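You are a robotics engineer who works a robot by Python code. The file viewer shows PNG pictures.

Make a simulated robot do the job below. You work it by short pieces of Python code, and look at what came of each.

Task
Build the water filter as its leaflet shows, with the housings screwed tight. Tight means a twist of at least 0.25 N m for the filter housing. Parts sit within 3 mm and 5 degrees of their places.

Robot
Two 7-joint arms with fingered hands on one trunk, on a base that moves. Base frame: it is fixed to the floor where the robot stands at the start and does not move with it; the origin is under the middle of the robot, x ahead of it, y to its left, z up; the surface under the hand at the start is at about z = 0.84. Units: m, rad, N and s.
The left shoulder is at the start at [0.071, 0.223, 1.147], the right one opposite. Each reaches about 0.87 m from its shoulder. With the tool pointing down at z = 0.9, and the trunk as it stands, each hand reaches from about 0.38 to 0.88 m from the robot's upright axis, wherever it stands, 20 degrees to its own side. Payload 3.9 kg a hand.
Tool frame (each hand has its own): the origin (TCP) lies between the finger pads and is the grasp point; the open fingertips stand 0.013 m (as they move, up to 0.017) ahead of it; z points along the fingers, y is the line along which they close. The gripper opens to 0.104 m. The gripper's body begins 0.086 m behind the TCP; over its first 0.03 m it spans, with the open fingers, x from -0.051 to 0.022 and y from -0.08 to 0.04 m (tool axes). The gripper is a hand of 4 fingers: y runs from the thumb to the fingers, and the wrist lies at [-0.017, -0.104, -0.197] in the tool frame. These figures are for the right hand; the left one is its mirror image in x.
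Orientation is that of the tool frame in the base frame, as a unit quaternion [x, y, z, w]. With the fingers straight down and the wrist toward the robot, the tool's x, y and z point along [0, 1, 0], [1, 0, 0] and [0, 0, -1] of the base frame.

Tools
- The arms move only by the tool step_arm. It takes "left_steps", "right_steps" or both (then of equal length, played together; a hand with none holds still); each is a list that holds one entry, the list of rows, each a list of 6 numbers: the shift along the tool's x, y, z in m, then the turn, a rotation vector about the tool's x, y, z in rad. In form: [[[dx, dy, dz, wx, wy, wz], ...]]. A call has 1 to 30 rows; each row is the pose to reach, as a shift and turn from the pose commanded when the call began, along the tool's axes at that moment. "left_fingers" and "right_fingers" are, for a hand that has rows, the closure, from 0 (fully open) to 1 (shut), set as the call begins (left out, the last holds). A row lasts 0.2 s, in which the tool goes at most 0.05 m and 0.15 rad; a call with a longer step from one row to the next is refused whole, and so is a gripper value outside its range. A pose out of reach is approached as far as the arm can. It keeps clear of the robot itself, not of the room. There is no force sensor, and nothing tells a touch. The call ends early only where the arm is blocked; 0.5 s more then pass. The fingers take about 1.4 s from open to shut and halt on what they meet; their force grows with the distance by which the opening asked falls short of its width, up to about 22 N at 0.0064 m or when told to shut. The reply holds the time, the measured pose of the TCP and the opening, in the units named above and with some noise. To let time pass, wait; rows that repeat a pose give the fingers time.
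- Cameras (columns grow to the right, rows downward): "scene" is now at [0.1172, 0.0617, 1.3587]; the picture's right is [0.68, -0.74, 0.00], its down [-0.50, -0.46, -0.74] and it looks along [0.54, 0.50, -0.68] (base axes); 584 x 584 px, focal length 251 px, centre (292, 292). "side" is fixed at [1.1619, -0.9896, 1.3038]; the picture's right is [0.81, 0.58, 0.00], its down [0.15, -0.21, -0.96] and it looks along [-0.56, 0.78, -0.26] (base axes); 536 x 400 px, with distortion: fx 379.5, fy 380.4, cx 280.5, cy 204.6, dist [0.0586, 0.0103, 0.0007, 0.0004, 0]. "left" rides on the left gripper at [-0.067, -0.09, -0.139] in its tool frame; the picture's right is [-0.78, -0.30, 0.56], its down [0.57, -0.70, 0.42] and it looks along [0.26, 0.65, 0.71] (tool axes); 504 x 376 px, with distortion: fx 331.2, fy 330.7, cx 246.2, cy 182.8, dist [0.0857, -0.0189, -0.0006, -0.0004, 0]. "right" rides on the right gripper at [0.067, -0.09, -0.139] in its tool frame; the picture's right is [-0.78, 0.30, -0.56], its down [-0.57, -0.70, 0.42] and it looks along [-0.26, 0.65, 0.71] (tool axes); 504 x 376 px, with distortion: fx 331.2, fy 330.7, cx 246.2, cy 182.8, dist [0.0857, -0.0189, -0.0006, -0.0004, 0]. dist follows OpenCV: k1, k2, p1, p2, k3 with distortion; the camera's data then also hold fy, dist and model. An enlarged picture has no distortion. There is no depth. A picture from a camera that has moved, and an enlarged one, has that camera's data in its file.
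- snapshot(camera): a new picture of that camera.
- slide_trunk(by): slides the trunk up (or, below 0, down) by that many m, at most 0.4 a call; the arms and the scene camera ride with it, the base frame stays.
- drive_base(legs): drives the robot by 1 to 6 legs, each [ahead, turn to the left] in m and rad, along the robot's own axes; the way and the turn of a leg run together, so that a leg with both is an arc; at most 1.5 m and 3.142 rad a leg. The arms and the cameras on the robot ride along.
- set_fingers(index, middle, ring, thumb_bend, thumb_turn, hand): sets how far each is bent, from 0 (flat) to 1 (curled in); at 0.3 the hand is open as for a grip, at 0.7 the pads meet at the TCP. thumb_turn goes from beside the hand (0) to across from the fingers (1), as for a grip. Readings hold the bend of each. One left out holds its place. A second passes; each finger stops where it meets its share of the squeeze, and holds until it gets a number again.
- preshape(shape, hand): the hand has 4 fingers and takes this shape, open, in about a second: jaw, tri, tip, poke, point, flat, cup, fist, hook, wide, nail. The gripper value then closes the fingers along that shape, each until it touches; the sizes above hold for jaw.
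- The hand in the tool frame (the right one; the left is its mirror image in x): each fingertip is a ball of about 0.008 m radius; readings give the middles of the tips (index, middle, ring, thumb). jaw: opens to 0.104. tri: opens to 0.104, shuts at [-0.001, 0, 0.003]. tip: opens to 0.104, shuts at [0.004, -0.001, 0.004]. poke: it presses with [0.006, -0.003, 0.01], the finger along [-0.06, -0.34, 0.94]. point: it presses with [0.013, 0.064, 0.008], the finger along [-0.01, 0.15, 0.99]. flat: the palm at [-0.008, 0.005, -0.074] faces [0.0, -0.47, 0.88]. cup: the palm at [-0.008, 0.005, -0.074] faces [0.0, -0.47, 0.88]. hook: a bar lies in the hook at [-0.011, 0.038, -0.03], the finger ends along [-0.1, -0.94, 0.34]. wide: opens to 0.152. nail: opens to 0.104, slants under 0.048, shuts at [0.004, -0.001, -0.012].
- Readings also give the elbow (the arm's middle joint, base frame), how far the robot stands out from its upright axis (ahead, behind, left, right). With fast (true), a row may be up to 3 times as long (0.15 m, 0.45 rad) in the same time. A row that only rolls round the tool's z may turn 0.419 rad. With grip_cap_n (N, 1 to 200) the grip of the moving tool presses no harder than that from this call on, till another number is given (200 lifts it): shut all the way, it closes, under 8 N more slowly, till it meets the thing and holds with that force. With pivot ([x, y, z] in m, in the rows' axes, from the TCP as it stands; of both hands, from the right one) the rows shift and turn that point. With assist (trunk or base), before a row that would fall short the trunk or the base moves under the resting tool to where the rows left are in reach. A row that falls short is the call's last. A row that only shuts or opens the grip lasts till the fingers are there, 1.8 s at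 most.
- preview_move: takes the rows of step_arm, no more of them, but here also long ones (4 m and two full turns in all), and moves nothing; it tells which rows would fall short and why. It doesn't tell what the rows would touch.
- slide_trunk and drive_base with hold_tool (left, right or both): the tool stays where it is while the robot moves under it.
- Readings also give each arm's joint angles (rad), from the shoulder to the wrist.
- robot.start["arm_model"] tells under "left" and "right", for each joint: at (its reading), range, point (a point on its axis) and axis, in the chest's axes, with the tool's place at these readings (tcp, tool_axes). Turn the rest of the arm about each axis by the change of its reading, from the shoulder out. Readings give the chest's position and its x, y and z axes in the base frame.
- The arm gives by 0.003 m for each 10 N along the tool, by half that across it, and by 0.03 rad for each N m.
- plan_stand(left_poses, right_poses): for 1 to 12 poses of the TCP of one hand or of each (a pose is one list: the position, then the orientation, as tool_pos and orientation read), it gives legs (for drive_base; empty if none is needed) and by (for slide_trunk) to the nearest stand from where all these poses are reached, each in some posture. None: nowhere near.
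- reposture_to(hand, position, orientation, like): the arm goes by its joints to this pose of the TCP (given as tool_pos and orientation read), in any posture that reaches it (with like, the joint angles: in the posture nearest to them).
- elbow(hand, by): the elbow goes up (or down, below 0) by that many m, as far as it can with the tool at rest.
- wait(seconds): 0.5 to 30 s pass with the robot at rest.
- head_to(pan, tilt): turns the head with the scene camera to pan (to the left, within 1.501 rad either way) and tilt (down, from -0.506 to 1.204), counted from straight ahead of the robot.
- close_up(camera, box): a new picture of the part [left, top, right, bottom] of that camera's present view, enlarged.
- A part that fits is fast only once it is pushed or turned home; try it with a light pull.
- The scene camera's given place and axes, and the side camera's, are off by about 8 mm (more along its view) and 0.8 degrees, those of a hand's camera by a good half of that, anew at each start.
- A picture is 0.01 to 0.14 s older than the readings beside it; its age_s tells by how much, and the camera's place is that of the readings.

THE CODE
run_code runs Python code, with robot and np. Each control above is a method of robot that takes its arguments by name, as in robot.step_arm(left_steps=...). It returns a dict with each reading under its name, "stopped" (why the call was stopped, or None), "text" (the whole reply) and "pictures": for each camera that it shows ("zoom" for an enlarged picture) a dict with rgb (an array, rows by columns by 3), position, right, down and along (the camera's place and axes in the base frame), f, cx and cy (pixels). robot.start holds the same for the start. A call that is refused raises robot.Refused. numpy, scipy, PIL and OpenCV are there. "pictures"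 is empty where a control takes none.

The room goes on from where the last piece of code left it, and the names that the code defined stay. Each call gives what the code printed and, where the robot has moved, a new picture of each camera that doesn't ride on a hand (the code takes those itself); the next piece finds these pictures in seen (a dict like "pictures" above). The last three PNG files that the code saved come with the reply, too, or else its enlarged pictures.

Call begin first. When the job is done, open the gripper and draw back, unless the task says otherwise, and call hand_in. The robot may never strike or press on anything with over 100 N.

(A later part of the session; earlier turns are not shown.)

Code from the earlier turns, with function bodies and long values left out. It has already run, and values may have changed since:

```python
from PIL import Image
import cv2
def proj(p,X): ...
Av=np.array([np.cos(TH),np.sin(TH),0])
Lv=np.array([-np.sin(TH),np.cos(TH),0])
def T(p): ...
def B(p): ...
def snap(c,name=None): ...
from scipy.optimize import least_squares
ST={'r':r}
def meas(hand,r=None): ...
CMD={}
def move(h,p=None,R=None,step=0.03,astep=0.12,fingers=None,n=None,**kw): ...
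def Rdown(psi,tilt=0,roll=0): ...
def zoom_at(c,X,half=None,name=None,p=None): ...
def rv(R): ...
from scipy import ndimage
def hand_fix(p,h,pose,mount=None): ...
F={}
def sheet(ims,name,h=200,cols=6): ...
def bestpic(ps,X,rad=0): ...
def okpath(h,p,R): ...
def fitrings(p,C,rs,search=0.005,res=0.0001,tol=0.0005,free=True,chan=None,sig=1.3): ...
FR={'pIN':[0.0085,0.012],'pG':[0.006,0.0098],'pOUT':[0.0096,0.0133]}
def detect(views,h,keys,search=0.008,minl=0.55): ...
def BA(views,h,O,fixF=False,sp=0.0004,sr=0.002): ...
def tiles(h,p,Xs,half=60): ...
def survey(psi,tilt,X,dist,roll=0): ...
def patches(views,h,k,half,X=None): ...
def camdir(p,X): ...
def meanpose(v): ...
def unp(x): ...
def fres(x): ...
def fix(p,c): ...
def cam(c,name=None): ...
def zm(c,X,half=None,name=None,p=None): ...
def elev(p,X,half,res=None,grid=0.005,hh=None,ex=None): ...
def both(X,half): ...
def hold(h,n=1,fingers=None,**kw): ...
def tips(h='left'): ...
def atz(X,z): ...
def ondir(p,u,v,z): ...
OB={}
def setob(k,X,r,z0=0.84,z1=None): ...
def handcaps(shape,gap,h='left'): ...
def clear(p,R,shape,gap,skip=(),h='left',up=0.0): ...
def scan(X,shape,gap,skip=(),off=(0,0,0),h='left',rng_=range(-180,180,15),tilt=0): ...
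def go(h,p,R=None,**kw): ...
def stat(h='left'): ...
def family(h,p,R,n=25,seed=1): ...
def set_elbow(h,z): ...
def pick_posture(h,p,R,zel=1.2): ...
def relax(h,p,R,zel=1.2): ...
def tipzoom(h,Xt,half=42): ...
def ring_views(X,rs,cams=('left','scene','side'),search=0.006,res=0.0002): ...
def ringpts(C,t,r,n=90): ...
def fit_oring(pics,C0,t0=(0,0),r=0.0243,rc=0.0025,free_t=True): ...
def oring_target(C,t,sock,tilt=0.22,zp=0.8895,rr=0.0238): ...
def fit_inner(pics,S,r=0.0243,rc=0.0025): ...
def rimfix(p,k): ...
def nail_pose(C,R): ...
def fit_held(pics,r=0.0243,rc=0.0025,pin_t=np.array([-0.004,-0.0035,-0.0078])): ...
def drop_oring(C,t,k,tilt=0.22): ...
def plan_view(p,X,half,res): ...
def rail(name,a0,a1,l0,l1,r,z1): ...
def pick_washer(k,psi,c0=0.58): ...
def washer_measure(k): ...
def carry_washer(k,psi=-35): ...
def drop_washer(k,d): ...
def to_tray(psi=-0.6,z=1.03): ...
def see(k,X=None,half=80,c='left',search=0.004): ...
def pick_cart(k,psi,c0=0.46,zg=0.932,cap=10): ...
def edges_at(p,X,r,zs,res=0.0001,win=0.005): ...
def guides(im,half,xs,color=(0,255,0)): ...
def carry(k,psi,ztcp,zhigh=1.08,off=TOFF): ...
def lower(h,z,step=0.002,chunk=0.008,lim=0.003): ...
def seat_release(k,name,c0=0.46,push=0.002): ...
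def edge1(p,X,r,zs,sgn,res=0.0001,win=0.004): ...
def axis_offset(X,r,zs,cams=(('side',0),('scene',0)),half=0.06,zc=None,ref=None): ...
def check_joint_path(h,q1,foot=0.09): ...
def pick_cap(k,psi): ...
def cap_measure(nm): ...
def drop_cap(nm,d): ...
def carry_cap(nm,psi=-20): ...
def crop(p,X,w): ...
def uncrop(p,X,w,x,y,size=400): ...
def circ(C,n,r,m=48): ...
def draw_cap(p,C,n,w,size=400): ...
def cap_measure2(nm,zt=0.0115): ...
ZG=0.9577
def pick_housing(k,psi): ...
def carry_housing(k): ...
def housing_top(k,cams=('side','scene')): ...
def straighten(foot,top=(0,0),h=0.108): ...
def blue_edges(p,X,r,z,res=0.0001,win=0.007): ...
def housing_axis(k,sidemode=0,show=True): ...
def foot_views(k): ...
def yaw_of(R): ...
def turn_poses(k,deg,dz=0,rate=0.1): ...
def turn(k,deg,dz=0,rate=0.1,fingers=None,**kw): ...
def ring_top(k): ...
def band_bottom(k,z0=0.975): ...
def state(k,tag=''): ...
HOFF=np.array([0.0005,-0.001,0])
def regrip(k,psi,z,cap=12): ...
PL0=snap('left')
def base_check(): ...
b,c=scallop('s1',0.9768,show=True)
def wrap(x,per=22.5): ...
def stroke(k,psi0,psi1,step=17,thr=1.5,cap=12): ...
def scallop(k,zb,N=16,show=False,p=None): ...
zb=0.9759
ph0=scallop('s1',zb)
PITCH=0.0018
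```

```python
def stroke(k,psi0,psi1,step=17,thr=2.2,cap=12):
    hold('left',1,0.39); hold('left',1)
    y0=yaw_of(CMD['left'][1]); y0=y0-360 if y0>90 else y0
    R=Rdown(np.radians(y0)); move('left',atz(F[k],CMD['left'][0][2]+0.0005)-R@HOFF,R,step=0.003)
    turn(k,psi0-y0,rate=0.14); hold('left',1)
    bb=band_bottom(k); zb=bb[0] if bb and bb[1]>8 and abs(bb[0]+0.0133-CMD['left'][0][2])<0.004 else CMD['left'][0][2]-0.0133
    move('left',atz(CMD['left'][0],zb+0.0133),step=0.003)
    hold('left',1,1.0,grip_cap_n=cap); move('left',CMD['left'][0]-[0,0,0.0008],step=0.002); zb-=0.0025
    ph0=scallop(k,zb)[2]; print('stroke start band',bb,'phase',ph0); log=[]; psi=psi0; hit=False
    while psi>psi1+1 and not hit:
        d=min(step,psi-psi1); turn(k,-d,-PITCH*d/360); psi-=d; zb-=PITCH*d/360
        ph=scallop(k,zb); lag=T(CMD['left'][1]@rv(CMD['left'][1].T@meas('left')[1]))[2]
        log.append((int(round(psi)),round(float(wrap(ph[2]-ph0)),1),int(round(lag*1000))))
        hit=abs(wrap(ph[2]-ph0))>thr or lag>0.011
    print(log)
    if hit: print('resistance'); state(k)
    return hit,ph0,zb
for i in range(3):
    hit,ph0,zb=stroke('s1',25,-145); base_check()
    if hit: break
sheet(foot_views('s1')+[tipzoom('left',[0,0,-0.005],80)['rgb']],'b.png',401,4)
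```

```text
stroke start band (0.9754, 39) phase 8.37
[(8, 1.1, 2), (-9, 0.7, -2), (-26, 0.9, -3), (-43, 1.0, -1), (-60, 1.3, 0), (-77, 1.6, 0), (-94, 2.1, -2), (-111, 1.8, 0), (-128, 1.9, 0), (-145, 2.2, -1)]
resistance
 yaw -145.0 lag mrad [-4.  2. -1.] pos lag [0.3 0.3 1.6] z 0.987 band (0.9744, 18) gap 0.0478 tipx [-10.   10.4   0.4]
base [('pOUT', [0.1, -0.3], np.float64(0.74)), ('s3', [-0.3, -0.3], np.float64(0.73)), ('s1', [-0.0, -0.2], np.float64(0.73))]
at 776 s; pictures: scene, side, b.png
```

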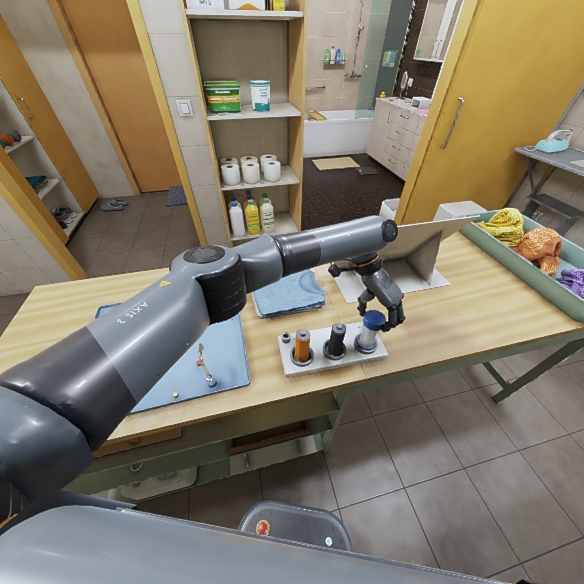

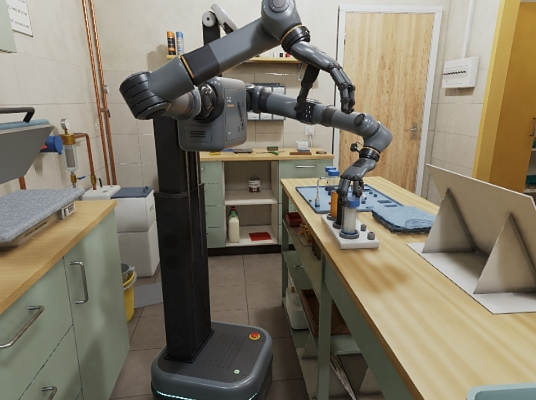

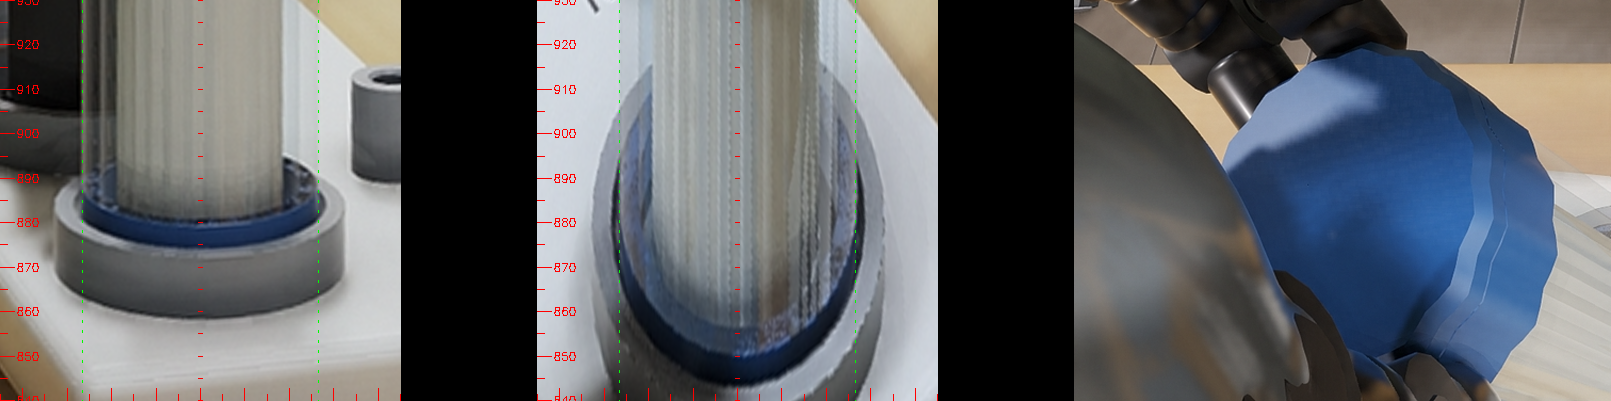

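```python
def stroke(k,psi0,psi1,step=17,thr=2.0,cap=12):
    hold('left',1,0.39); hold('left',1)
    y0=yaw_of(CMD['left'][1]); y0=y0-360 if y0>90 else y0
    R=Rdown(np.radians(y0)); move('left',atz(F[k],CMD['left'][0][2]+0.0005)-R@HOFF,R,step=0.003)
    turn(k,psi0-y0,rate=0.14); hold('left',1)
    bb=band_bottom(k); zb=bb[0] if bb and bb[1]>8 and abs(bb[0]+0.0133-CMD['left'][0][2])<0.004 else CMD['left'][0][2]-0.0133
    move('left',atz(CMD['left'][0],zb+0.0133),step=0.003)
    hold('left',1,1.0,grip_cap_n=cap); move('left',CMD['left'][0]-[0,0,0.0008],step=0.002); zb-=0.0025
    ph0=last=scallop(k,zb)[2]; print('stroke start band',bb,'phase',ph0); log=[]; psi=psi0; hit=False
    while psi>psi1+1 and not hit:
        d=min(step,psi-psi1); turn(k,-d,-PITCH*d/360); psi-=d; zb-=PITCH*d/360
        ph=scallop(k,zb); lag=T(CMD['left'][1]@rv(CMD['left'][1].T@meas('left')[1]))[2]
        log.append((int(round(psi)),round(float(wrap(ph[2]-ph0)),1),int(round(lag*1000))))
        hit=abs(wrap(ph[2]-last))>thr or abs(wrap(ph[2]-ph0))>4.5 or lag>0.011; last=ph[2]
    print(log)
    if hit: print('resistance'); state(k)
    return hit,ph0,zb
for i in range(3):
    hit,ph0,zb=stroke('s1',25,-145); base_check()
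    if hit: break
sheet(foot_views('s1')+[tipzoom('left',[0,0,-0.005],80)['rgb']],'b.png',401,4)
```

```text
stroke start band (0.9744, 38) phase -1.88
[(8, -0.0, 2), (-9, -0.0, -4), (-26, -0.2, -3), (-43, -0.1, -3), (-60, -0.6, 2), (-77, -0.1, 0), (-94, -0.3, 1), (-111, -0.4, 0), (-128, -0.4, 2), (-145, -0.0, -1)]
base [('pOUT', [0.3, 0.1], np.float64(0.77)), ('s3', [-0.1, 0.1], np.float64(0.71)), ('s1', [0.2, 0.2], np.float64(0.74))]
stroke start band (0.9735, 38) phase 8.12
[(8, 1.2, 4), (-9, 1.2, 0), (-26, 0.9, 2), (-43, 0.5, -4), (-60, 0.4, -2), (-77, 0.6, -4), (-94, 2.0, -2), (-111, 1.5, -4), (-128, 1.5, -4), (-145, 3.0, 5)]
base [('pOUT', [0.2, -0.1], np.float64(0.81)), ('s3', [-0.1, 0.0], np.float64(0.74)), ('s1', [0.2, 0.0], np.float64(0.8))]
stroke start band (0.9726, 38) phase -1.12
[(8, 4.2, 6)]
resistance
 yaw 8.0 lag mrad [1. 3. 6.] pos lag [-0.8 -0.4  0.2] z 0.985 band (0.9725, 40) gap 0.0481 tipx [-9.2 10.8 -1.7]
base [('pOUT', [0.4, 0.0], np.float64(0.73)), ('s3', [-0.0, 0.1], np.float64(0.72)), ('s1', [0.3, 0.2], np.float64(0.74))]
at 826 s; pictures: scene, side, b.png
```

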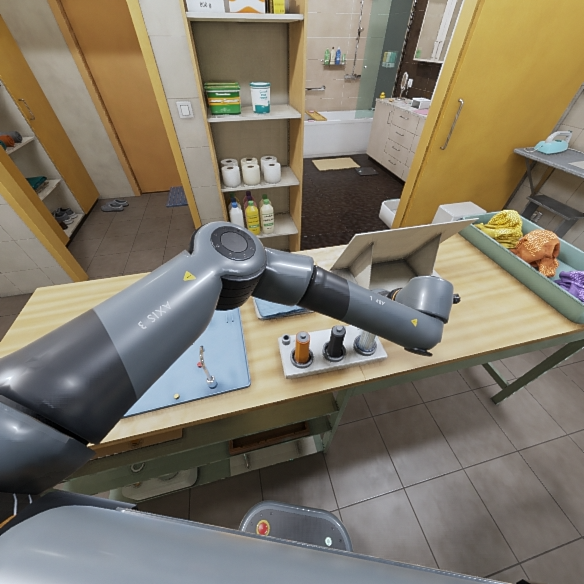

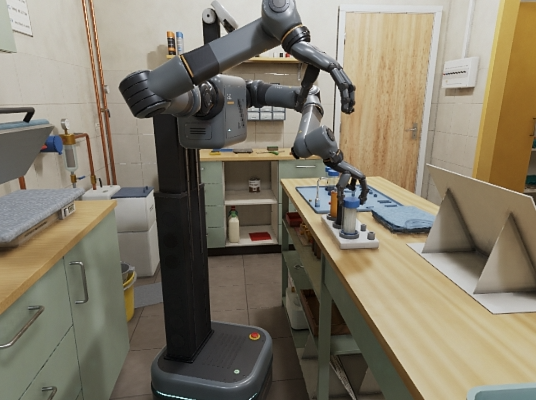

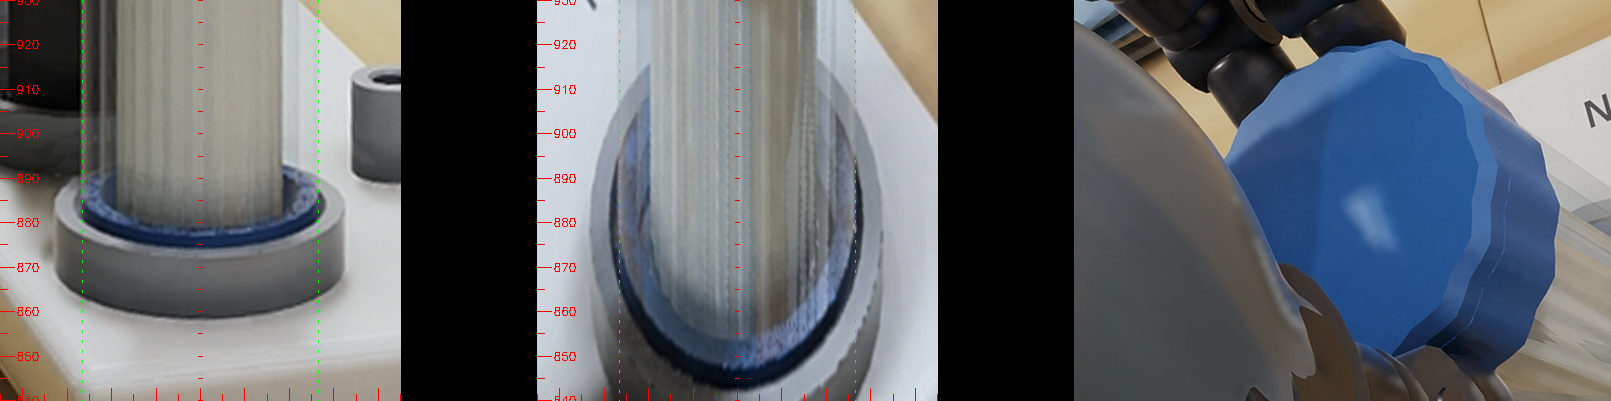

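```python
import inspect
stat()
sheet([cam('left')['rgb'],zm('side',F['s2'])['rgb'],zm('scene',F['s2'])['rgb']],'a.png',400,3)
```

```text
tcp [ 0.5531 -0.384   0.9852] cmd [ 0.5539 -0.3836  0.985 ] gap 0.0481 tips [[-9.2, 30.8, 4.1], [10.8, 31.4, 4.6], [31.0, -5.3, -63.8], [-1.7, -34.6, 3.5]] elbow [ 0.4767 -0.0519  1.297 ] q [ 1.597  0.113 -1.723  1.353  1.08  -1.478  2.211]
at 826 s; pictures: a.png
```

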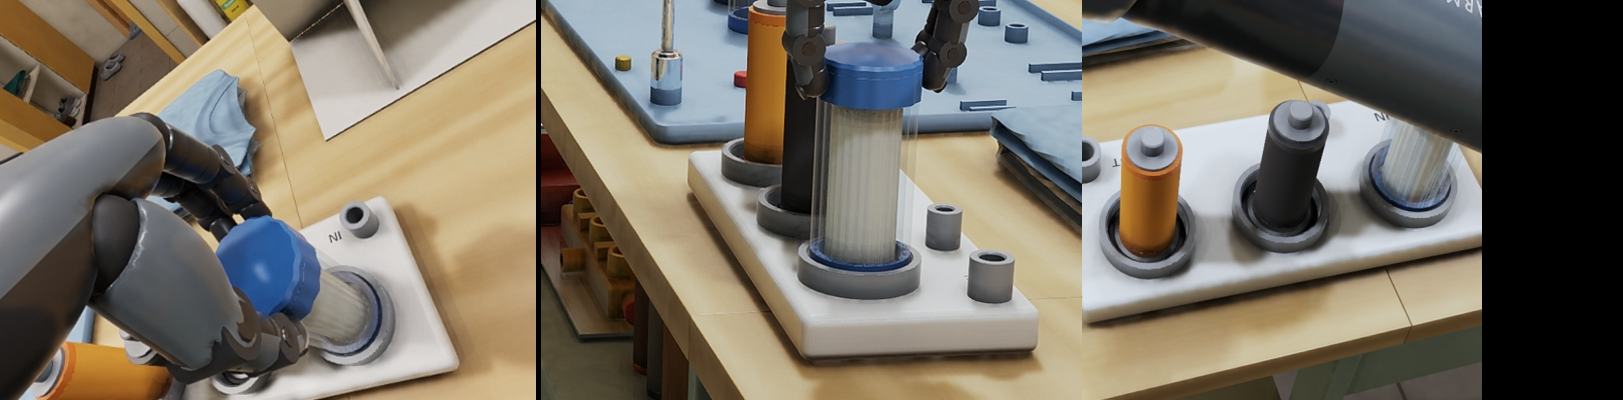

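```python
def lagz(n=3):
    o=[]
    for i in range(n):
        hold('left',1); p,R=meas('left'); pc,Rc=CMD['left']; o.append(T(Rc@rv(Rc.T@R)))
    return (np.mean(o,0)*1000).round(1),(np.std(o,0)*1000).round(1)
zb=0.9725-0.0025
print(lagz(),scallop('s1',zb))
for i in range(3):
    turn('s1',-4,-0.00002); print(round(yaw_of(CMD['left'][1]),1),lagz(2),scallop('s1',zb),(tips()[[0,1,3],0]*1000).round(1))
base_check()
```

```text
(array([0.9, 2.7, 8.2]), array([0., 0., 0.])) (np.float64(66.1), array([0.2, 0.9]), 2.62, np.float64(27.62))
4.0 (array([ 2.2, -0.1,  9.7]), array([0.4, 0.9, 0. ])) (np.float64(34.5), array([0.4, 1. ]), 2.81, np.float64(27.61)) [-9.2 10.8 -1.1]
-0.0 (array([ 2.6, -1.1, 11.1]), array([0., 0., 0.])) (np.float64(29.1), array([0.2, 1.3]), 4.23, np.float64(27.58)) [-9.2 10.8  0. ]
-4.0 (array([ 2.9, -2.1,  6.6]), array([0.4, 0.9, 0. ])) (np.float64(28.0), array([0.1, 1.2]), 6.12, np.float64(27.61)) [-9.2 10.8 -0.8]
base [('pOUT', [0.3, -0.2], np.float64(0.76)), ('s3', [-0.1, -0.1], np.float64(0.73)), ('s1', [0.2, -0.1], np.float64(0.77))]
at 831 s; pictures: scene, side, 1847_zoom.png, 1849_zoom.png, 1851_zoom.png
```

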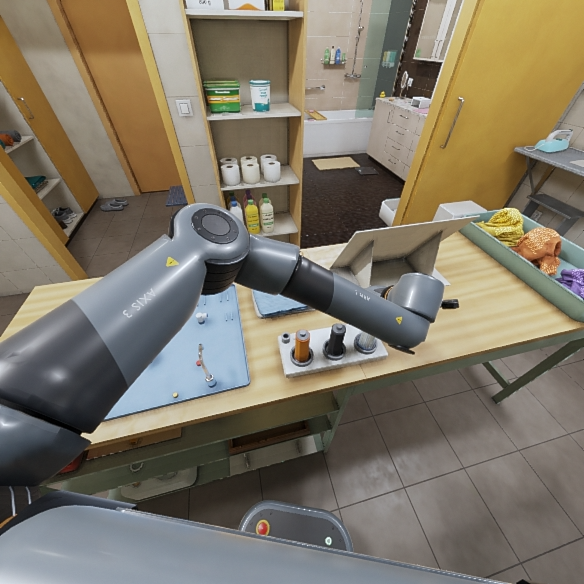

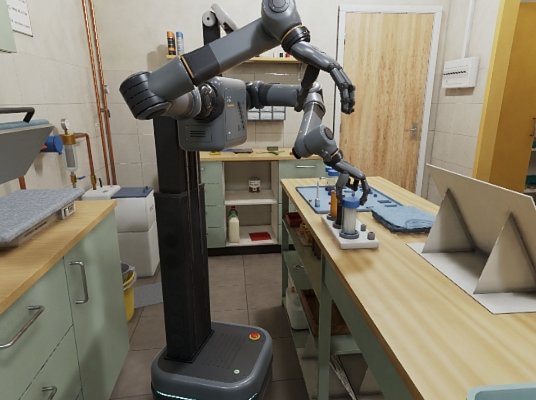

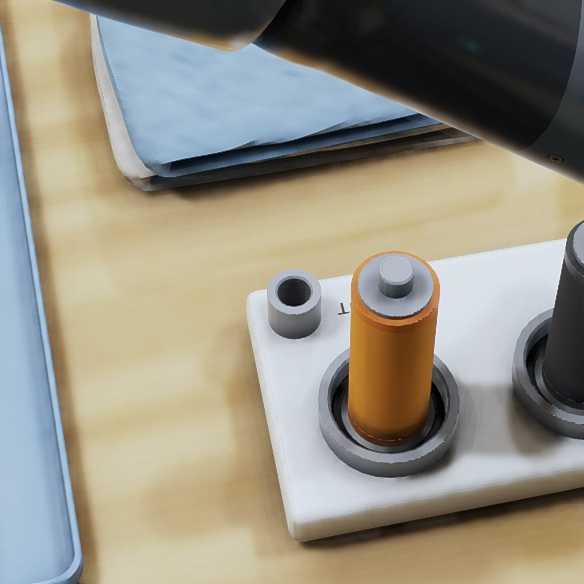

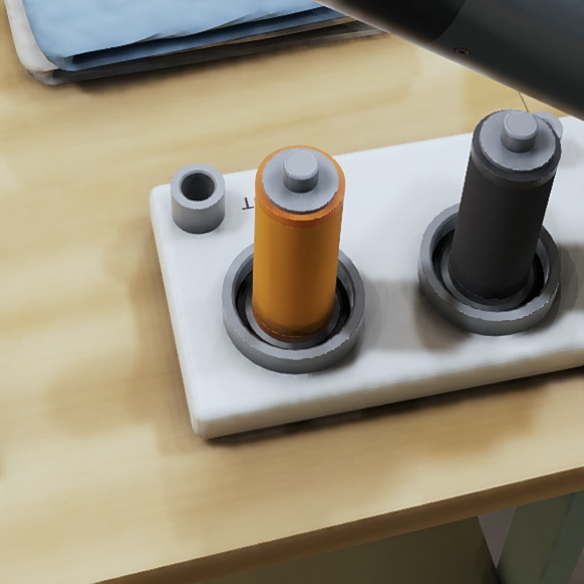

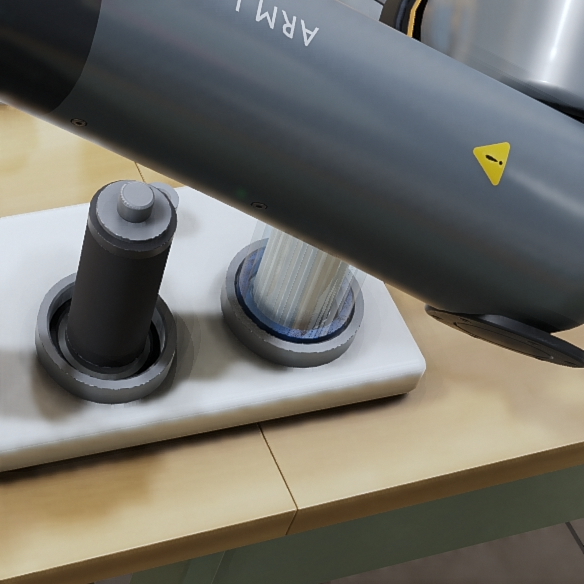

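```python
for i in range(5):
    turn('s1',-5,-0.00002); print(round(yaw_of(CMD['left'][1]),1),lagz(2),scallop('s1',zb),(tips()[[0,1,3],0]*1000).round(1),ST['r']['left_finger_gap'])
base_check(); print(band_bottom('s1'))
sheet([zm('left',atz(F['s1'],0.98),80)['rgb'],zm('side',atz(F['s1'],0.93))['rgb']],'a.png',400,3)
```

```text
-9.0 (array([ 2.5, -1.3, 10.7]), array([0., 0., 0.])) (np.float64(16.9), array([0.4, 1.6]), 8.31, np.float64(27.7)) [-9.7 10.8  0.1] 0.0474
-14.0 (array([ 1.1, -3.8, 13.9]), array([0., 0., 0.])) (np.float64(23.9), array([0.5, 1.3]), 10.15, np.float64(27.67)) [-10.2  10.8   0.1] 0.0473
-19.0 (array([ 0.9, -3.9, 12.2]), array([0., 0., 0.])) (np.float64(17.2), array([0.6, 1.3]), -9.89, np.float64(27.82)) [-10.2  10.8   0.1] 0.0475
-24.0 (array([ 2.4, -1.6, 12.9]), array([0., 0., 0.])) (np.float64(59.5), array([0.4, 0.8]), -8.01, np.float64(27.72)) [-10.2  10.8   0.1] 0.0476
-29.0 (array([-3.7, -2.6, 16.9]), array([0., 0., 0.])) (np.float64(27.6), array([1.8, 2.9]), -3.19, np.float64(27.64)) [-8.6 10.8  0.1] 0.0469
base [('pOUT', [0.2, -0.2], np.float64(0.77)), ('s3', [-0.2, -0.1], np.float64(0.71)), ('s1', [0.1, 0.0], np.float64(0.47))]
(0.9725, 41)
at 839 s; pictures: scene, side, a.png
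```

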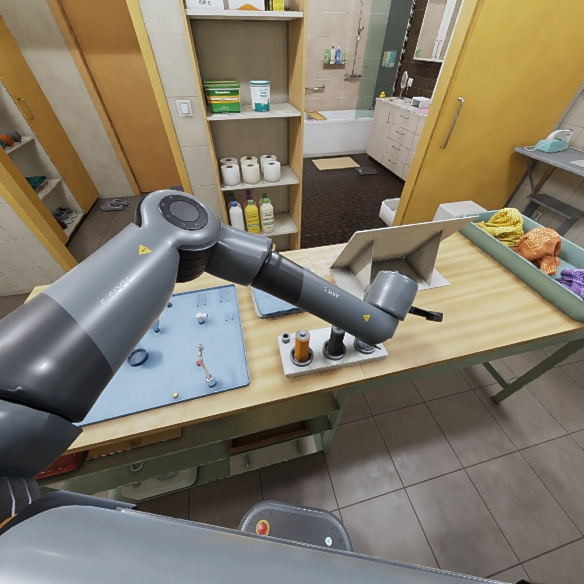

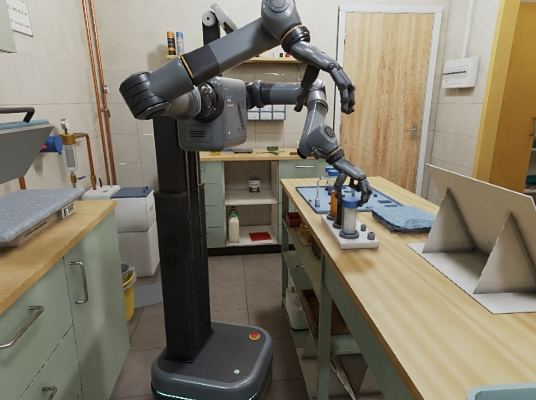

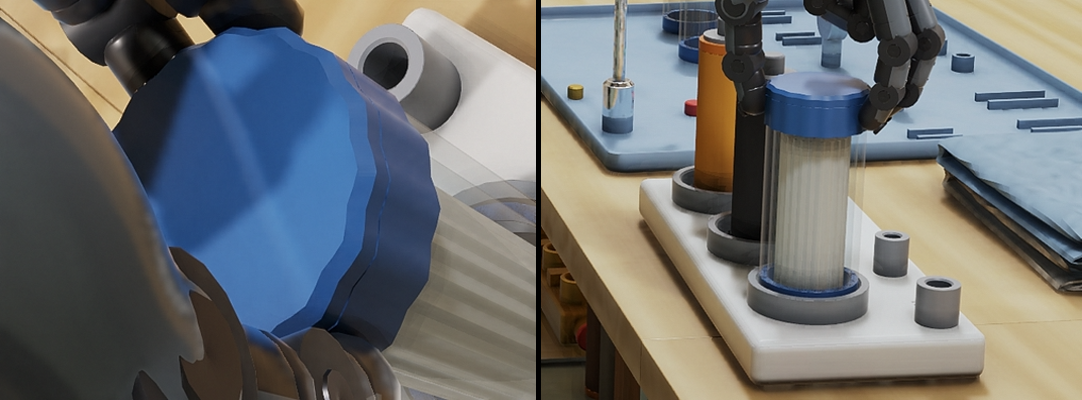

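```python
def rays(p,uv):
    return np.stack([(uv[:,0]-p['cx'])/p['f'],(uv[:,1]-p['cy'])/p.get('fy',p['f']),np.ones(len(uv))],1)
BOXES=[[0,0,168,125],[168,0,336,125],[336,0,504,125],[336,125,504,250],[336,250,504,376]]
def shots(): return [robot.close_up(camera='left',box=b)['pictures']['zoom'] for b in BOXES]
def springback(A,Bs,show=None):
    # tracked features -> small rigid motion of the camera (depth from the table / floor planes)
    R0=CMD['left'][1]; rows=[]; rhs=[]; vis=[]
    for a,b in zip(A,Bs):
        ga=cv2.cvtColor(np.asarray(a['rgb']).astype(np.uint8),cv2.COLOR_RGB2GRAY); gb=cv2.cvtColor(np.asarray(b['rgb']).astype(np.uint8),cv2.COLOR_RGB2GRAY)
        pts=cv2.goodFeaturesToTrack(cv2.GaussianBlur(ga,(0,0),1.5),60,0.05,12)
        if pts is None: continue
        q,st,er=cv2.calcOpticalFlowPyrLK(ga,gb,pts,None,winSize=(25,25),maxLevel=3); ok=st[:,0]==1; pts=pts[ok,0]; q=q[ok,0]
        C=np.stack([a['right'],a['down'],a['along']],1); da=rays(a,pts)@C.T; db=rays(a,q)@C.T
        da/=np.linalg.norm(da,axis=1)[:,None]; db/=np.linalg.norm(db,axis=1)[:,None]; o=np.array(a['position']); im=np.asarray(a['rgb']).astype(np.uint8).copy()
        for u,v,d0,d1 in zip(pts,q,da,db):
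            t=(0.85-o[2])/min(d0[2],-0.05); Xt=T(o+t*d0)
            if not(0.469<Xt[0]<1.15): t=min(3.0,-o[2]/min(d0[2],-0.05))
            Pm=np.eye(3)-np.outer(d0,d0); K=np.array([[0,-d0[2],d0[1]],[d0[2],0,-d0[0]],[-d0[1],d0[0],0]])
            rows.append(np.hstack([K,-Pm/t])); rhs.append(d1-d0); cv2.line(im,tuple(u.astype(int)),tuple((u+3*(v-u)).astype(int)),(255,0,0),1); cv2.circle(im,tuple(u.astype(int)),2,(0,255,0),-1)
        vis.append(im)
    A_=np.vstack(rows); b_=np.concatenate(rhs)
    s=least_squares(lambda x:(A_@x-b_)/0.0004,np.zeros(6),loss='cauchy')
    if show: sheet(vis,show,300,3)
    print('spring-back mrad',(T(s.x[:3])*1000).round(1),'cam shift mm',(T(s.x[3:])*1000).round(1),'n',len(rows),'inl',round(float(np.mean(np.abs(s.fun)<2)),2)); return s.x
print(lagz(2)); A0=shots()
hold('left',1,0.39); hold('left',2); print(lagz(2)); A1=shots()
springback(A0,A1,'a.png'); stat()
```

```text
(array([-3.7, -2.6, 16.9]), array([0., 0., 0.]))
(array([-4. , -0.6,  4.1]), array([0., 0., 0.]))
spring-back mrad [-0.3 -0.1 -9.5] cam shift mm [ 2.8  3.1 -1.1] n 54 inl 0.45
tcp [ 0.5533 -0.3861  0.9849] cmd [ 0.5534 -0.3842  0.9849] gap 0.0634 tips [[-9.2, 38.7, 4.4], [11.1, 38.9, 4.4], [29.7, -7.3, -53.7], [-0.4, -40.7, 3.2]] elbow [0.5127 0.0014 1.3203] q [ 1.639  0.346 -1.815  1.613  0.885 -1.065  1.822]
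at 843 s; pictures: scene, side, a.png
```

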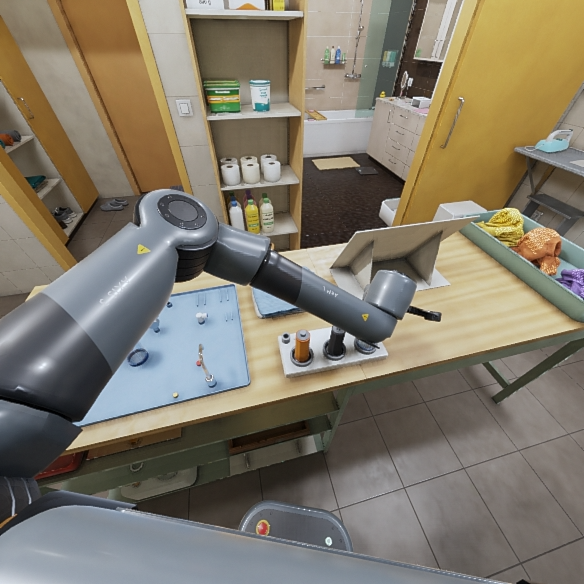

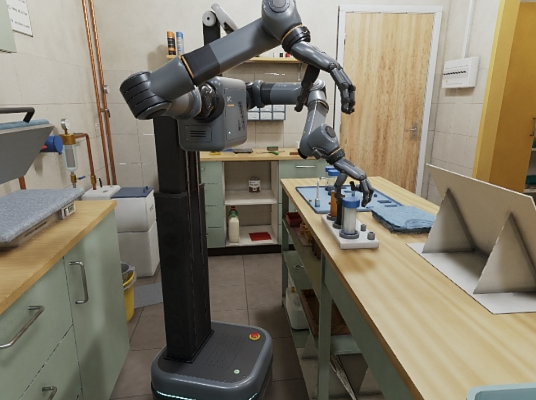

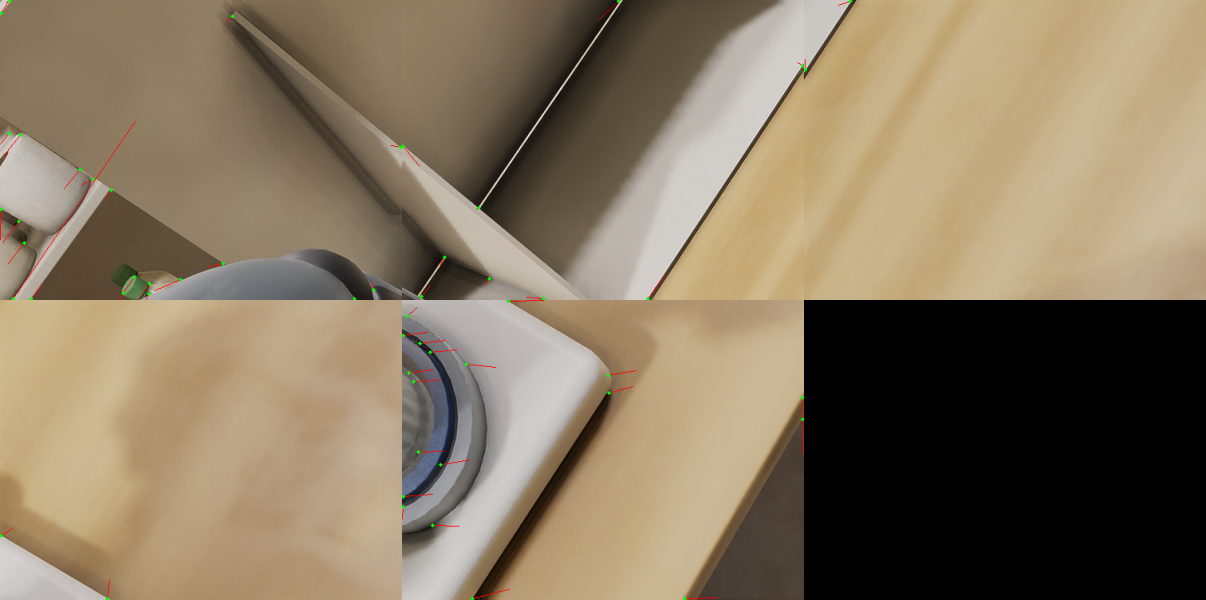

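```python
k='s1'
turn(k,-31,rate=0.14); hold('left',1)
print('free',round(yaw_of(CMD['left'][1]),1),lagz(1),scallop(k,zb))
hold('left',1,1.0,grip_cap_n=20); hold('left',1)
print('grip',lagz(1),scallop(k,zb),(tips()[[0,1,3]]*1000).round(1).tolist(),(T(meas('left')[0]-CMD['left'][0])*1000).round(1))
for i in range(6):
    turn(k,-3,0); L=lagz(1)[0]; print(round(yaw_of(CMD['left'][1]),1),L,scallop(k,zb),(tips()[[0,1,3],0]*1000).round(1),(T(meas('left')[0]-CMD['left'][0])*1000).round(1))
    if L[2]>19: break
base_check()
sheet([cam('left')['rgb'],zm('side',atz(F['s1'],0.93))['rgb']],'a.png',400,3)
```

```text
free -60.0 (array([-4.4, -3.5,  4.8]), array([0., 0., 0.])) (np.float64(45.1), array([0.7, 0.5]), 6.32, np.float64(28.0))
grip (array([-6.4, -3.3,  6. ]), array([0., 0., 0.])) (np.float64(36.0), array([0.9, 0.6]), 6.21, np.float64(28.04)) [[-9.4, 30.5, 4.3], [10.8, 30.1, 3.5], [0.2, -35.2, 3.1]] [ 0.7 -1.7 -1.6]
-63.0 [-4.2 -1.4  5.6] (np.float64(47.4), array([0.2, 0.6]), 9.13, np.float64(27.86)) [-9.4 10.6 -1.6] [ 1.4 -1.6 -1.3]
-66.0 [-4.3 -1.3 14.7] (np.float64(151.0), array([-0.2,  0.8]), -10.98, np.float64(27.93)) [-9.4 10.6 -1.2] [ 1.8 -1.8 -1.1]
-69.0 [-5.9  1.2 22.6] (np.float64(164.6), array([-0.5,  0.7]), -8.78, np.float64(27.77)) [-9.4 10.6 -1.2] [ 2.1 -1.7 -1.2]
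base [('pOUT', [0.3, -0.1], np.float64(0.72)), ('s3', [-0.2, -0.0], np.float64(0.72)), ('s1', [0.1, 0.0], np.float64(0.78))]
at 850 s; pictures: scene, side, a.png
```

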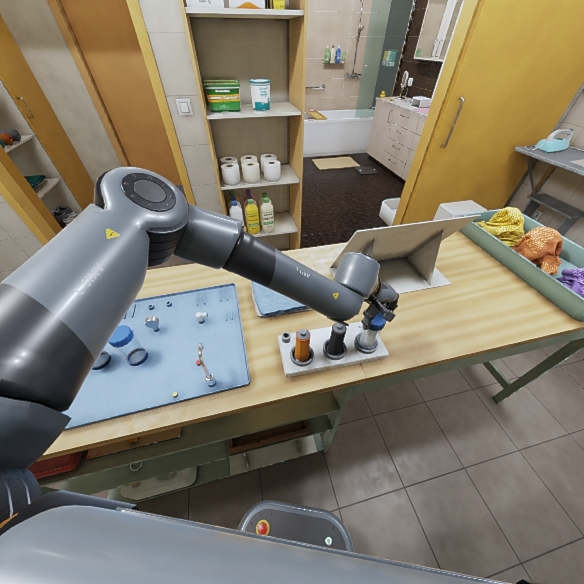

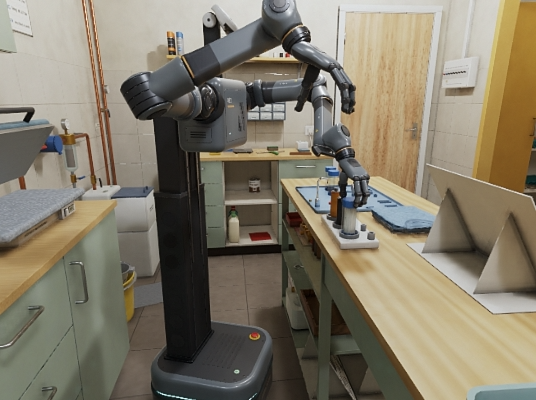

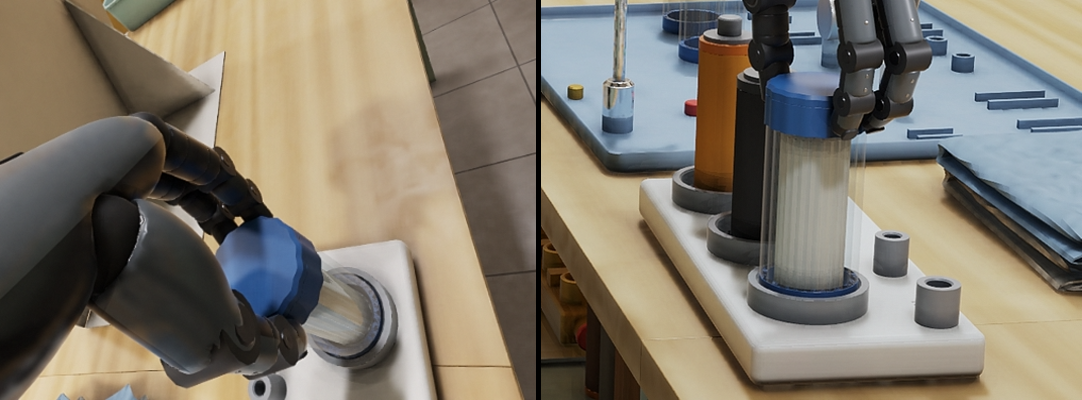

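```python
BOXES=[[0,0,252,188],[252,0,504,188],[252,188,504,376],[126,250,294,376]]
A0=shots(); hold('left',1,0.36); hold('left',2); print(lagz(1)); A1=shots()
springback(A0,A1,'a.png'); print(scallop(k,zb),band_bottom(k))
go('left',atz(CMD['left'][0],1.06),step=0.015); stat()
setob('H1',F['s1'],0.028,z1=0.995); print(list(OB))
```

```text
(array([-4.7, -3.1,  3.8]), array([0., 0., 0.]))
spring-back mrad [ 4.3 13.1 -6.8] cam shift mm [ 1.4 -0.2  5.5] n 129 inl 0.27
(np.float64(78.1), array([0.6, 1.6]), -7.1, np.float64(27.79)) (0.9725, 39)
tcp [ 0.5531 -0.384   1.0594] cmd [ 0.5527 -0.3843  1.06  ] gap 0.068 tips [[-10.0, 40.2, 4.0], [11.6, 41.3, 4.3], [29.5, -7.0, -53.2], [1.1, -42.1, 3.9]] elbow [0.5139 0.0394 1.3968] q [ 1.843  0.555 -1.869  1.73   1.187 -0.545  1.065]
['h2', 'h3', 'gauge', 'elb', 'elb_n', 'tap', 'tap_b', 'tap_0', 'tap_1', 'tap_2', 'tap_3', 'red', 'yel', 'pIN', 'pG', 'pOUT', 'post1', 'post2', 'post3', 'rail0_0', 'rail0_1', 'rail0_2', 'rail0_3', 'rail0_4', 'rail0_5', 'rail0_6', 'rail0_7', 'rail0_8', 'rail0_9', 'rail0_10', 'rail0_11', 'rail1_0', 'rail1_1', 'rail1_2', 'rail1_3', 'rail1_4', 'rail1_5', 'rail1_6', 'rail1_7', 'rail1_8', 'rail1_9', 'rail1_10', 'rail1_11', 'rail2_0', 'rail2_1', 'rail2_2', 'rail2_3', 'rail2_4', 'rail2_5', 'rail2_6', 'rail2_7', 'rail2_8', 'rail2_9', 'rail2_10', 'rail2_11', 'rail3_0', 'rail3_1', 'rail3_2', 'rail3_3', 'rail3_4', 'rail3_5', 'rail3_6', 'rail3_7', 'rail3_8', 'rail3_9', 'rail3_10', 'rail3_11', 'rails0_0', 'rails0_1', 'rails0_2', 'rails0_3', 'rails0_4', 'rails0_5', 'rails0_6', 'rails1_0', 'rails1_1', 'rails1_2', 'rails1_3', 'rails1_4', 'rails1_5', 'rails1_6', 'rimfar_0', 'rimfar_1', 'rimfar_2', 'rimfar_3', 'rimfar_4', 'rimfar_5', 'rimfar_6', 'rimfar_7', 'rimfar_8', 'rimfar_9', 'rimfar_10', 'rimfar_11', 'rimfar_12', 'rimfar_13',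 'rimfar_14', 'rimfar_15', 'rimfar_16', 'rimfar_17', 'rimfar_18', 'rimfar_19', 'rimfar_20', 'rimfar_21', 'rimfar_22', 'rimfar_23', 'rimfar_24', 'rimfar_25', 'rimfar_26', 'rimfar_27', 'rimfar_28', 'rimfar_29', 'rimfar_30', 'rimfar_31', 'rimfar_32', 'rimfar_33', 'rimfar_34', 'rimfar_35', 'rimfar_36', 'rimfar_37', 'rimfar_38', 'rimfar_39', 'rimfar_40', 'rimfar_41', 'rimfar_42', 'rimfar_43', 'rimfar_44', 'rimfar_45', 'rimfar_46', 'rimfar_47', 'rimfar_48', 'rimfar_49', 'rimfar_50', 'rimfar_51', 'rimfar_52', 'rimfar_53', 'rimfar_54', 'rimfar_55', 'rimfar_56', 'rimfar_57', 'rimfar_58', 'rimfar_59', 'rimfar_60', 'rimfar_61', 'rimfar_62', 'rimfar_63', 'rimfar_64', 'rimfar_65', 'rimfar_66', 'rimfar_67', 'rimfar_68', 'rimfar_69', 'rimfar_70', 'rimfar_71', 'rimfar_72', 'rimfar_73', 'rimfar_74', 'rimfar_75', 'rimfar_76', 'rimfar_77', 'rimfar_78', 'rimfar_79', 'rimfar_80', 'rimfar_81', 'rimfar_82', 'rimfar_83', 'rimfar_84', 'rimfar_85', 'rimfar_86', 'rimfar_87', 'rimnear_0', 'rimnear_1', 'rimnear_2', 'rimnear_3', 'rimnear_4', 'rimnear_5', 'rimnear_6', 'rimnear_7', 'rimnear_8', 'rimnear_9', 'rimnear_10', 'rimnear_11', 'rimnear_12', 'rimnear_13', 'rimnear_14', 'rimnear_15', 'rimnear_16', 'rimnear_17', 'rimnear_18', 'rimnear_19', 'rimnear_20', 'rimnear_21', 'rimnear_22', 'rimnear_23', 'rimnear_24', 'rimnear_25', 'rimnear_26', 'rimnear_27', 'rimnear_28', 'rimnear_29', 'rimnear_30', 'rimnear_31', 'rimnear_32', 'rimnear_33', 'rimnear_34', 'rimnear_35', 'rimnear_36', 'rimnear_37', 'rimnear_38', 'rimnear_39', 'rimnear_40', 'rimnear_41', 'rimnear_42', 'rimnear_43', 'rimnear_44', 'rimnear_45', 'rimnear_46', 'rimnear_47', 'rimnear_48', 'rimnear_49', 'rimnear_50', 'rimnear_51', 'rimnear_52', 'rimnear_53', 'rimnear_54', 'rimnear_55', 'rimnear_56', 'rimnear_57', 'rimnear_58', 'rimnear_59', 'rimnear_60',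 'rimnear_61', 'rimnear_62', 'rimnear_63', 'rimnear_64', 'rimnear_65', 'rimnear_66', 'rimnear_67', 'rimnear_68', 'rimnear_69', 'rimnear_70', 'rimnear_71', 'rimnear_72', 'rimnear_73', 'rimnear_74', 'rimnear_75', 'rimnear_76', 'rimnear_77', 'rimnear_78', 'rimnear_79', 'rimnear_80', 'rimnear_81', 'rimnear_82', 'rimnear_83', 'rimnear_84', 'rimnear_85', 'rimnear_86', 'rimnear_87', 'white', 'black', 'orange', 'cap1', 'shirt_0', 'shirt_1', 'shirt_2', 'shirt_3', 'shirt_4', 'shirt_5', 'shirt_6', 'shirt_7', 'shirt_8', 'shirt_9', 'shirt_10', 'shirt_11', 'shirt_12', 'shirt_13', 'shirt_14', 'shirt_15', 'shirt_16', 'shirt_17', 'shirt_18', 'shirt_19', 'shirt_20', 'shirt_21', 'shirt_22', 'shirt_23', 'shirt_24', 'shirt_25', 'shirt_26', 'shirt_27', 'shirt_28', 'shirt_29', 'shirt_30', 'shirt_31', 'shirt_32', 'shirt_33', 'shirt_34', 'shirt_35', 'shirt_36', 'shirt_37', 'shirt_38', 'shirt_39', 'shirt_40', 'shirt_41', 'shirt_42', 'shirt_43', 'shirt_44', 'shirt_45', 'shirt_46', 'shirt_47', 'shirt_48', 'shirt_49', 'shirt_50', 'shirt_51', 'shirt2_0', 'shirt2_1', 'shirt2_2', 'shirt2_3', 'shirt2_4', 'shirt2_5', 'shirt2_6', 'shirt2_7', 'shirt2_8', 'shirt2_9', 'shirt2_10', 'shirt2_11', 'shirt2_12', 'shirt2_13', 'shirt2_14', 'shirt2_15', 'shirt2_16', 'shirt2_17', 'shirt2_18', 'shirt2_19', 'shirt2_20', 'shirt2_21', 'shirt2_22', 'shirt2_23', 'shirt2_24', 'shirt2_25', 'shirt2_26', 'shirt2_27', 'shirt2_28', 'shirt2_29', 'shirt2_30', 'shirt2_31', 'shirt2_32', 'shirt2_33', 'shirt2_34', 'shirt2_35', 'shirt2_36', 'shirt2_37', 'shirt2_38', 'shirt2_39', 'shirt2_40', 'shirt2_41', 'shirt2_42', 'shirt2_43', 'shirt2_44', 'shirt2_45', 'shirt2_46', 'shirt2_47', 'shirt2_48', 'shirt2_49', 'shirt2_50', 'shirt2_51', 'cap2', 'cap3', 'H1']
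at 854 s; pictures: scene, side, a.png
```

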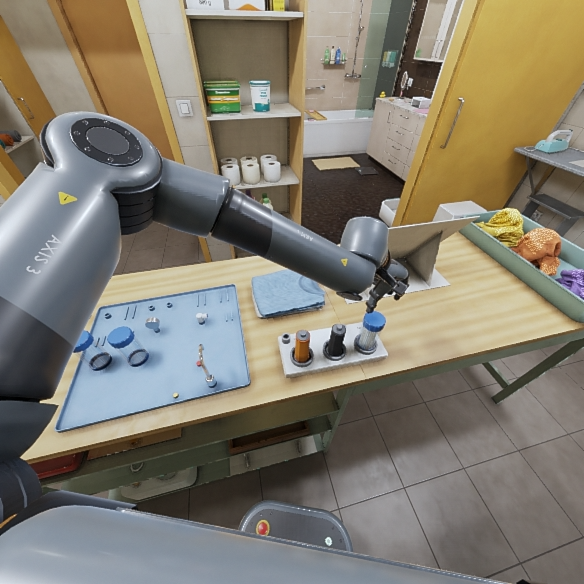

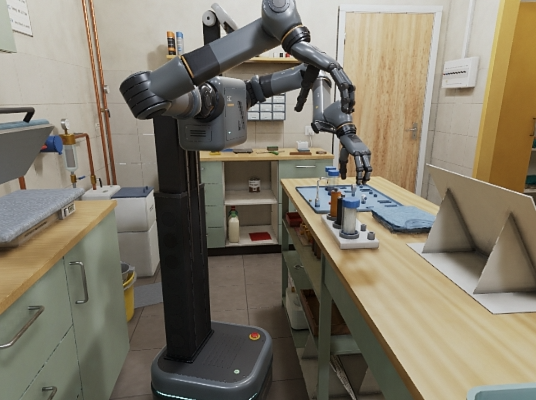

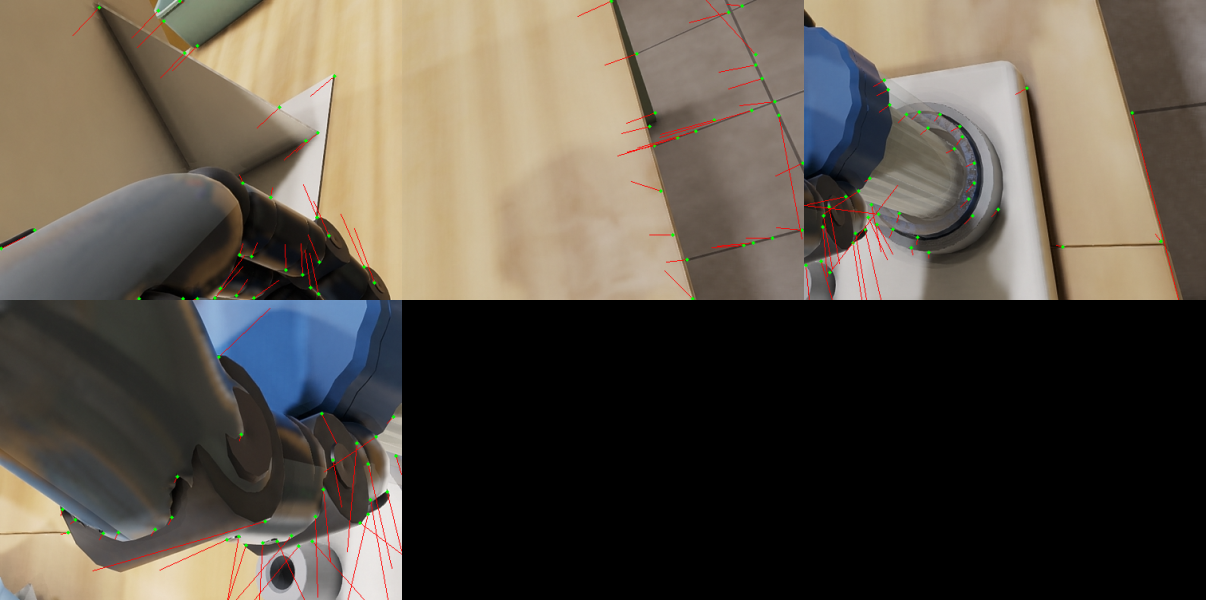

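```python
go('left',B([0.60,-0.22,1.08]),step=0.025); set_elbow('left',1.22); stat()
```

```text
tcp [ 0.5994 -0.2224  1.079 ] cmd [ 0.6  -0.22  1.08] gap 0.068 tips [[-10.0, 41.1, 4.4], [11.6, 41.3, 4.3], [29.5, -7.0, -53.2], [1.1, -42.1, 3.9]] elbow [0.5115 0.2262 1.2295] q [ 0.983  0.963 -0.974  2.1    1.061 -1.089  0.497]
at 858 s; pictures: scene, side
```

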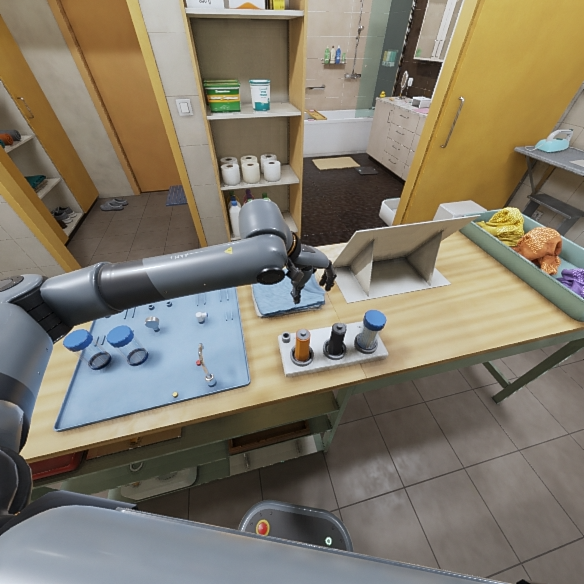

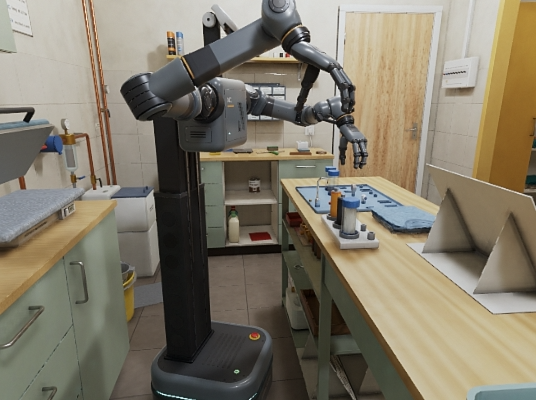

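```python
to_tray(-0.6,1.06); stat()
print(T(F['h2']),scan(atz(F['h2'],ZG),'tri',0.07,skip=('h2',),rng_=range(-75,16,15)))
pick_housing('h2',-30)
```

```text
tcp [ 0.7006 -0.0506  1.0602] cmd [ 0.7  -0.05  1.06] gap 0.068 tips [[-10.0, 41.1, 4.4], [11.6, 41.3, 4.3], [29.5, -7.0, -53.2], [1.1, -42.1, 3.9]] elbow [0.4519 0.3321 1.2586] q [ 0.689  1.339 -0.82   2.152  0.908 -1.037  0.86 ]
[0.683  0.259  0.9648] [(-75, 0.0215, 'h3'), (-60, 0.0309, 'h3'), (-45, 0.0426, 'h3'), (-30, 0.0451, 'h3'), (-15, 0.0432, 'h3'), (0, 0.0389, 'h3'), (15, 0.0342, 'h3')]
tcp [0.6832 0.2567 0.9881] cmd [0.6828 0.2586 0.99  ] gap 0.0706 tips [[-11.1, 41.9, 3.5], [11.2, 43.2, 3.9], [29.5, -7.0, -53.2], [-0.8, -42.9, 3.0]] elbow [0.3425 0.3785 1.4215] q [ 0.213  2.098 -0.922  2.087  1.655 -0.117  0.176]
top [-0.0008  0.0029  0.    ] [0.026] 0.21666666666666667
tcp [0.6825 0.2599 0.9572] cmd [0.6821 0.2609 0.9577] gap 0.0706 tips [[-11.1, 41.9, 3.5], [11.2, 43.2, 3.9], [29.5, -7.0, -53.2], [-0.8, -42.9, 3.0]] elbow [0.3506 0.3863 1.3939] q [ 0.185  2.009 -0.997  2.033  1.225 -0.051  0.517]
tcp [0.6825 0.26   0.957 ] cmd [0.6821 0.2609 0.9577] gap 0.0481 tips [[-9.9, 31.1, 5.0], [11.2, 30.7, 4.2], [30.0, -5.2, -60.7], [0.2, -35.1, 3.4]] elbow [0.3506 0.3863 1.3939] q [ 0.185  2.009 -0.997  2.033  1.225 -0.051  0.517]
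tcp [0.6822 0.2594 0.9774] cmd [0.6821 0.2609 0.9777] gap 0.0481 tips [[-9.9, 31.1, 5.0], [11.2, 30.7, 4.2], [30.1, -4.7, -63.5], [0.2, -35.1, 3.4]] elbow [0.3461 0.3766 1.4141] q [ 0.133  2.08  -0.892  2.072  1.496 -0.072  0.314]
at 870 s; pictures: scene, side, a.png
```

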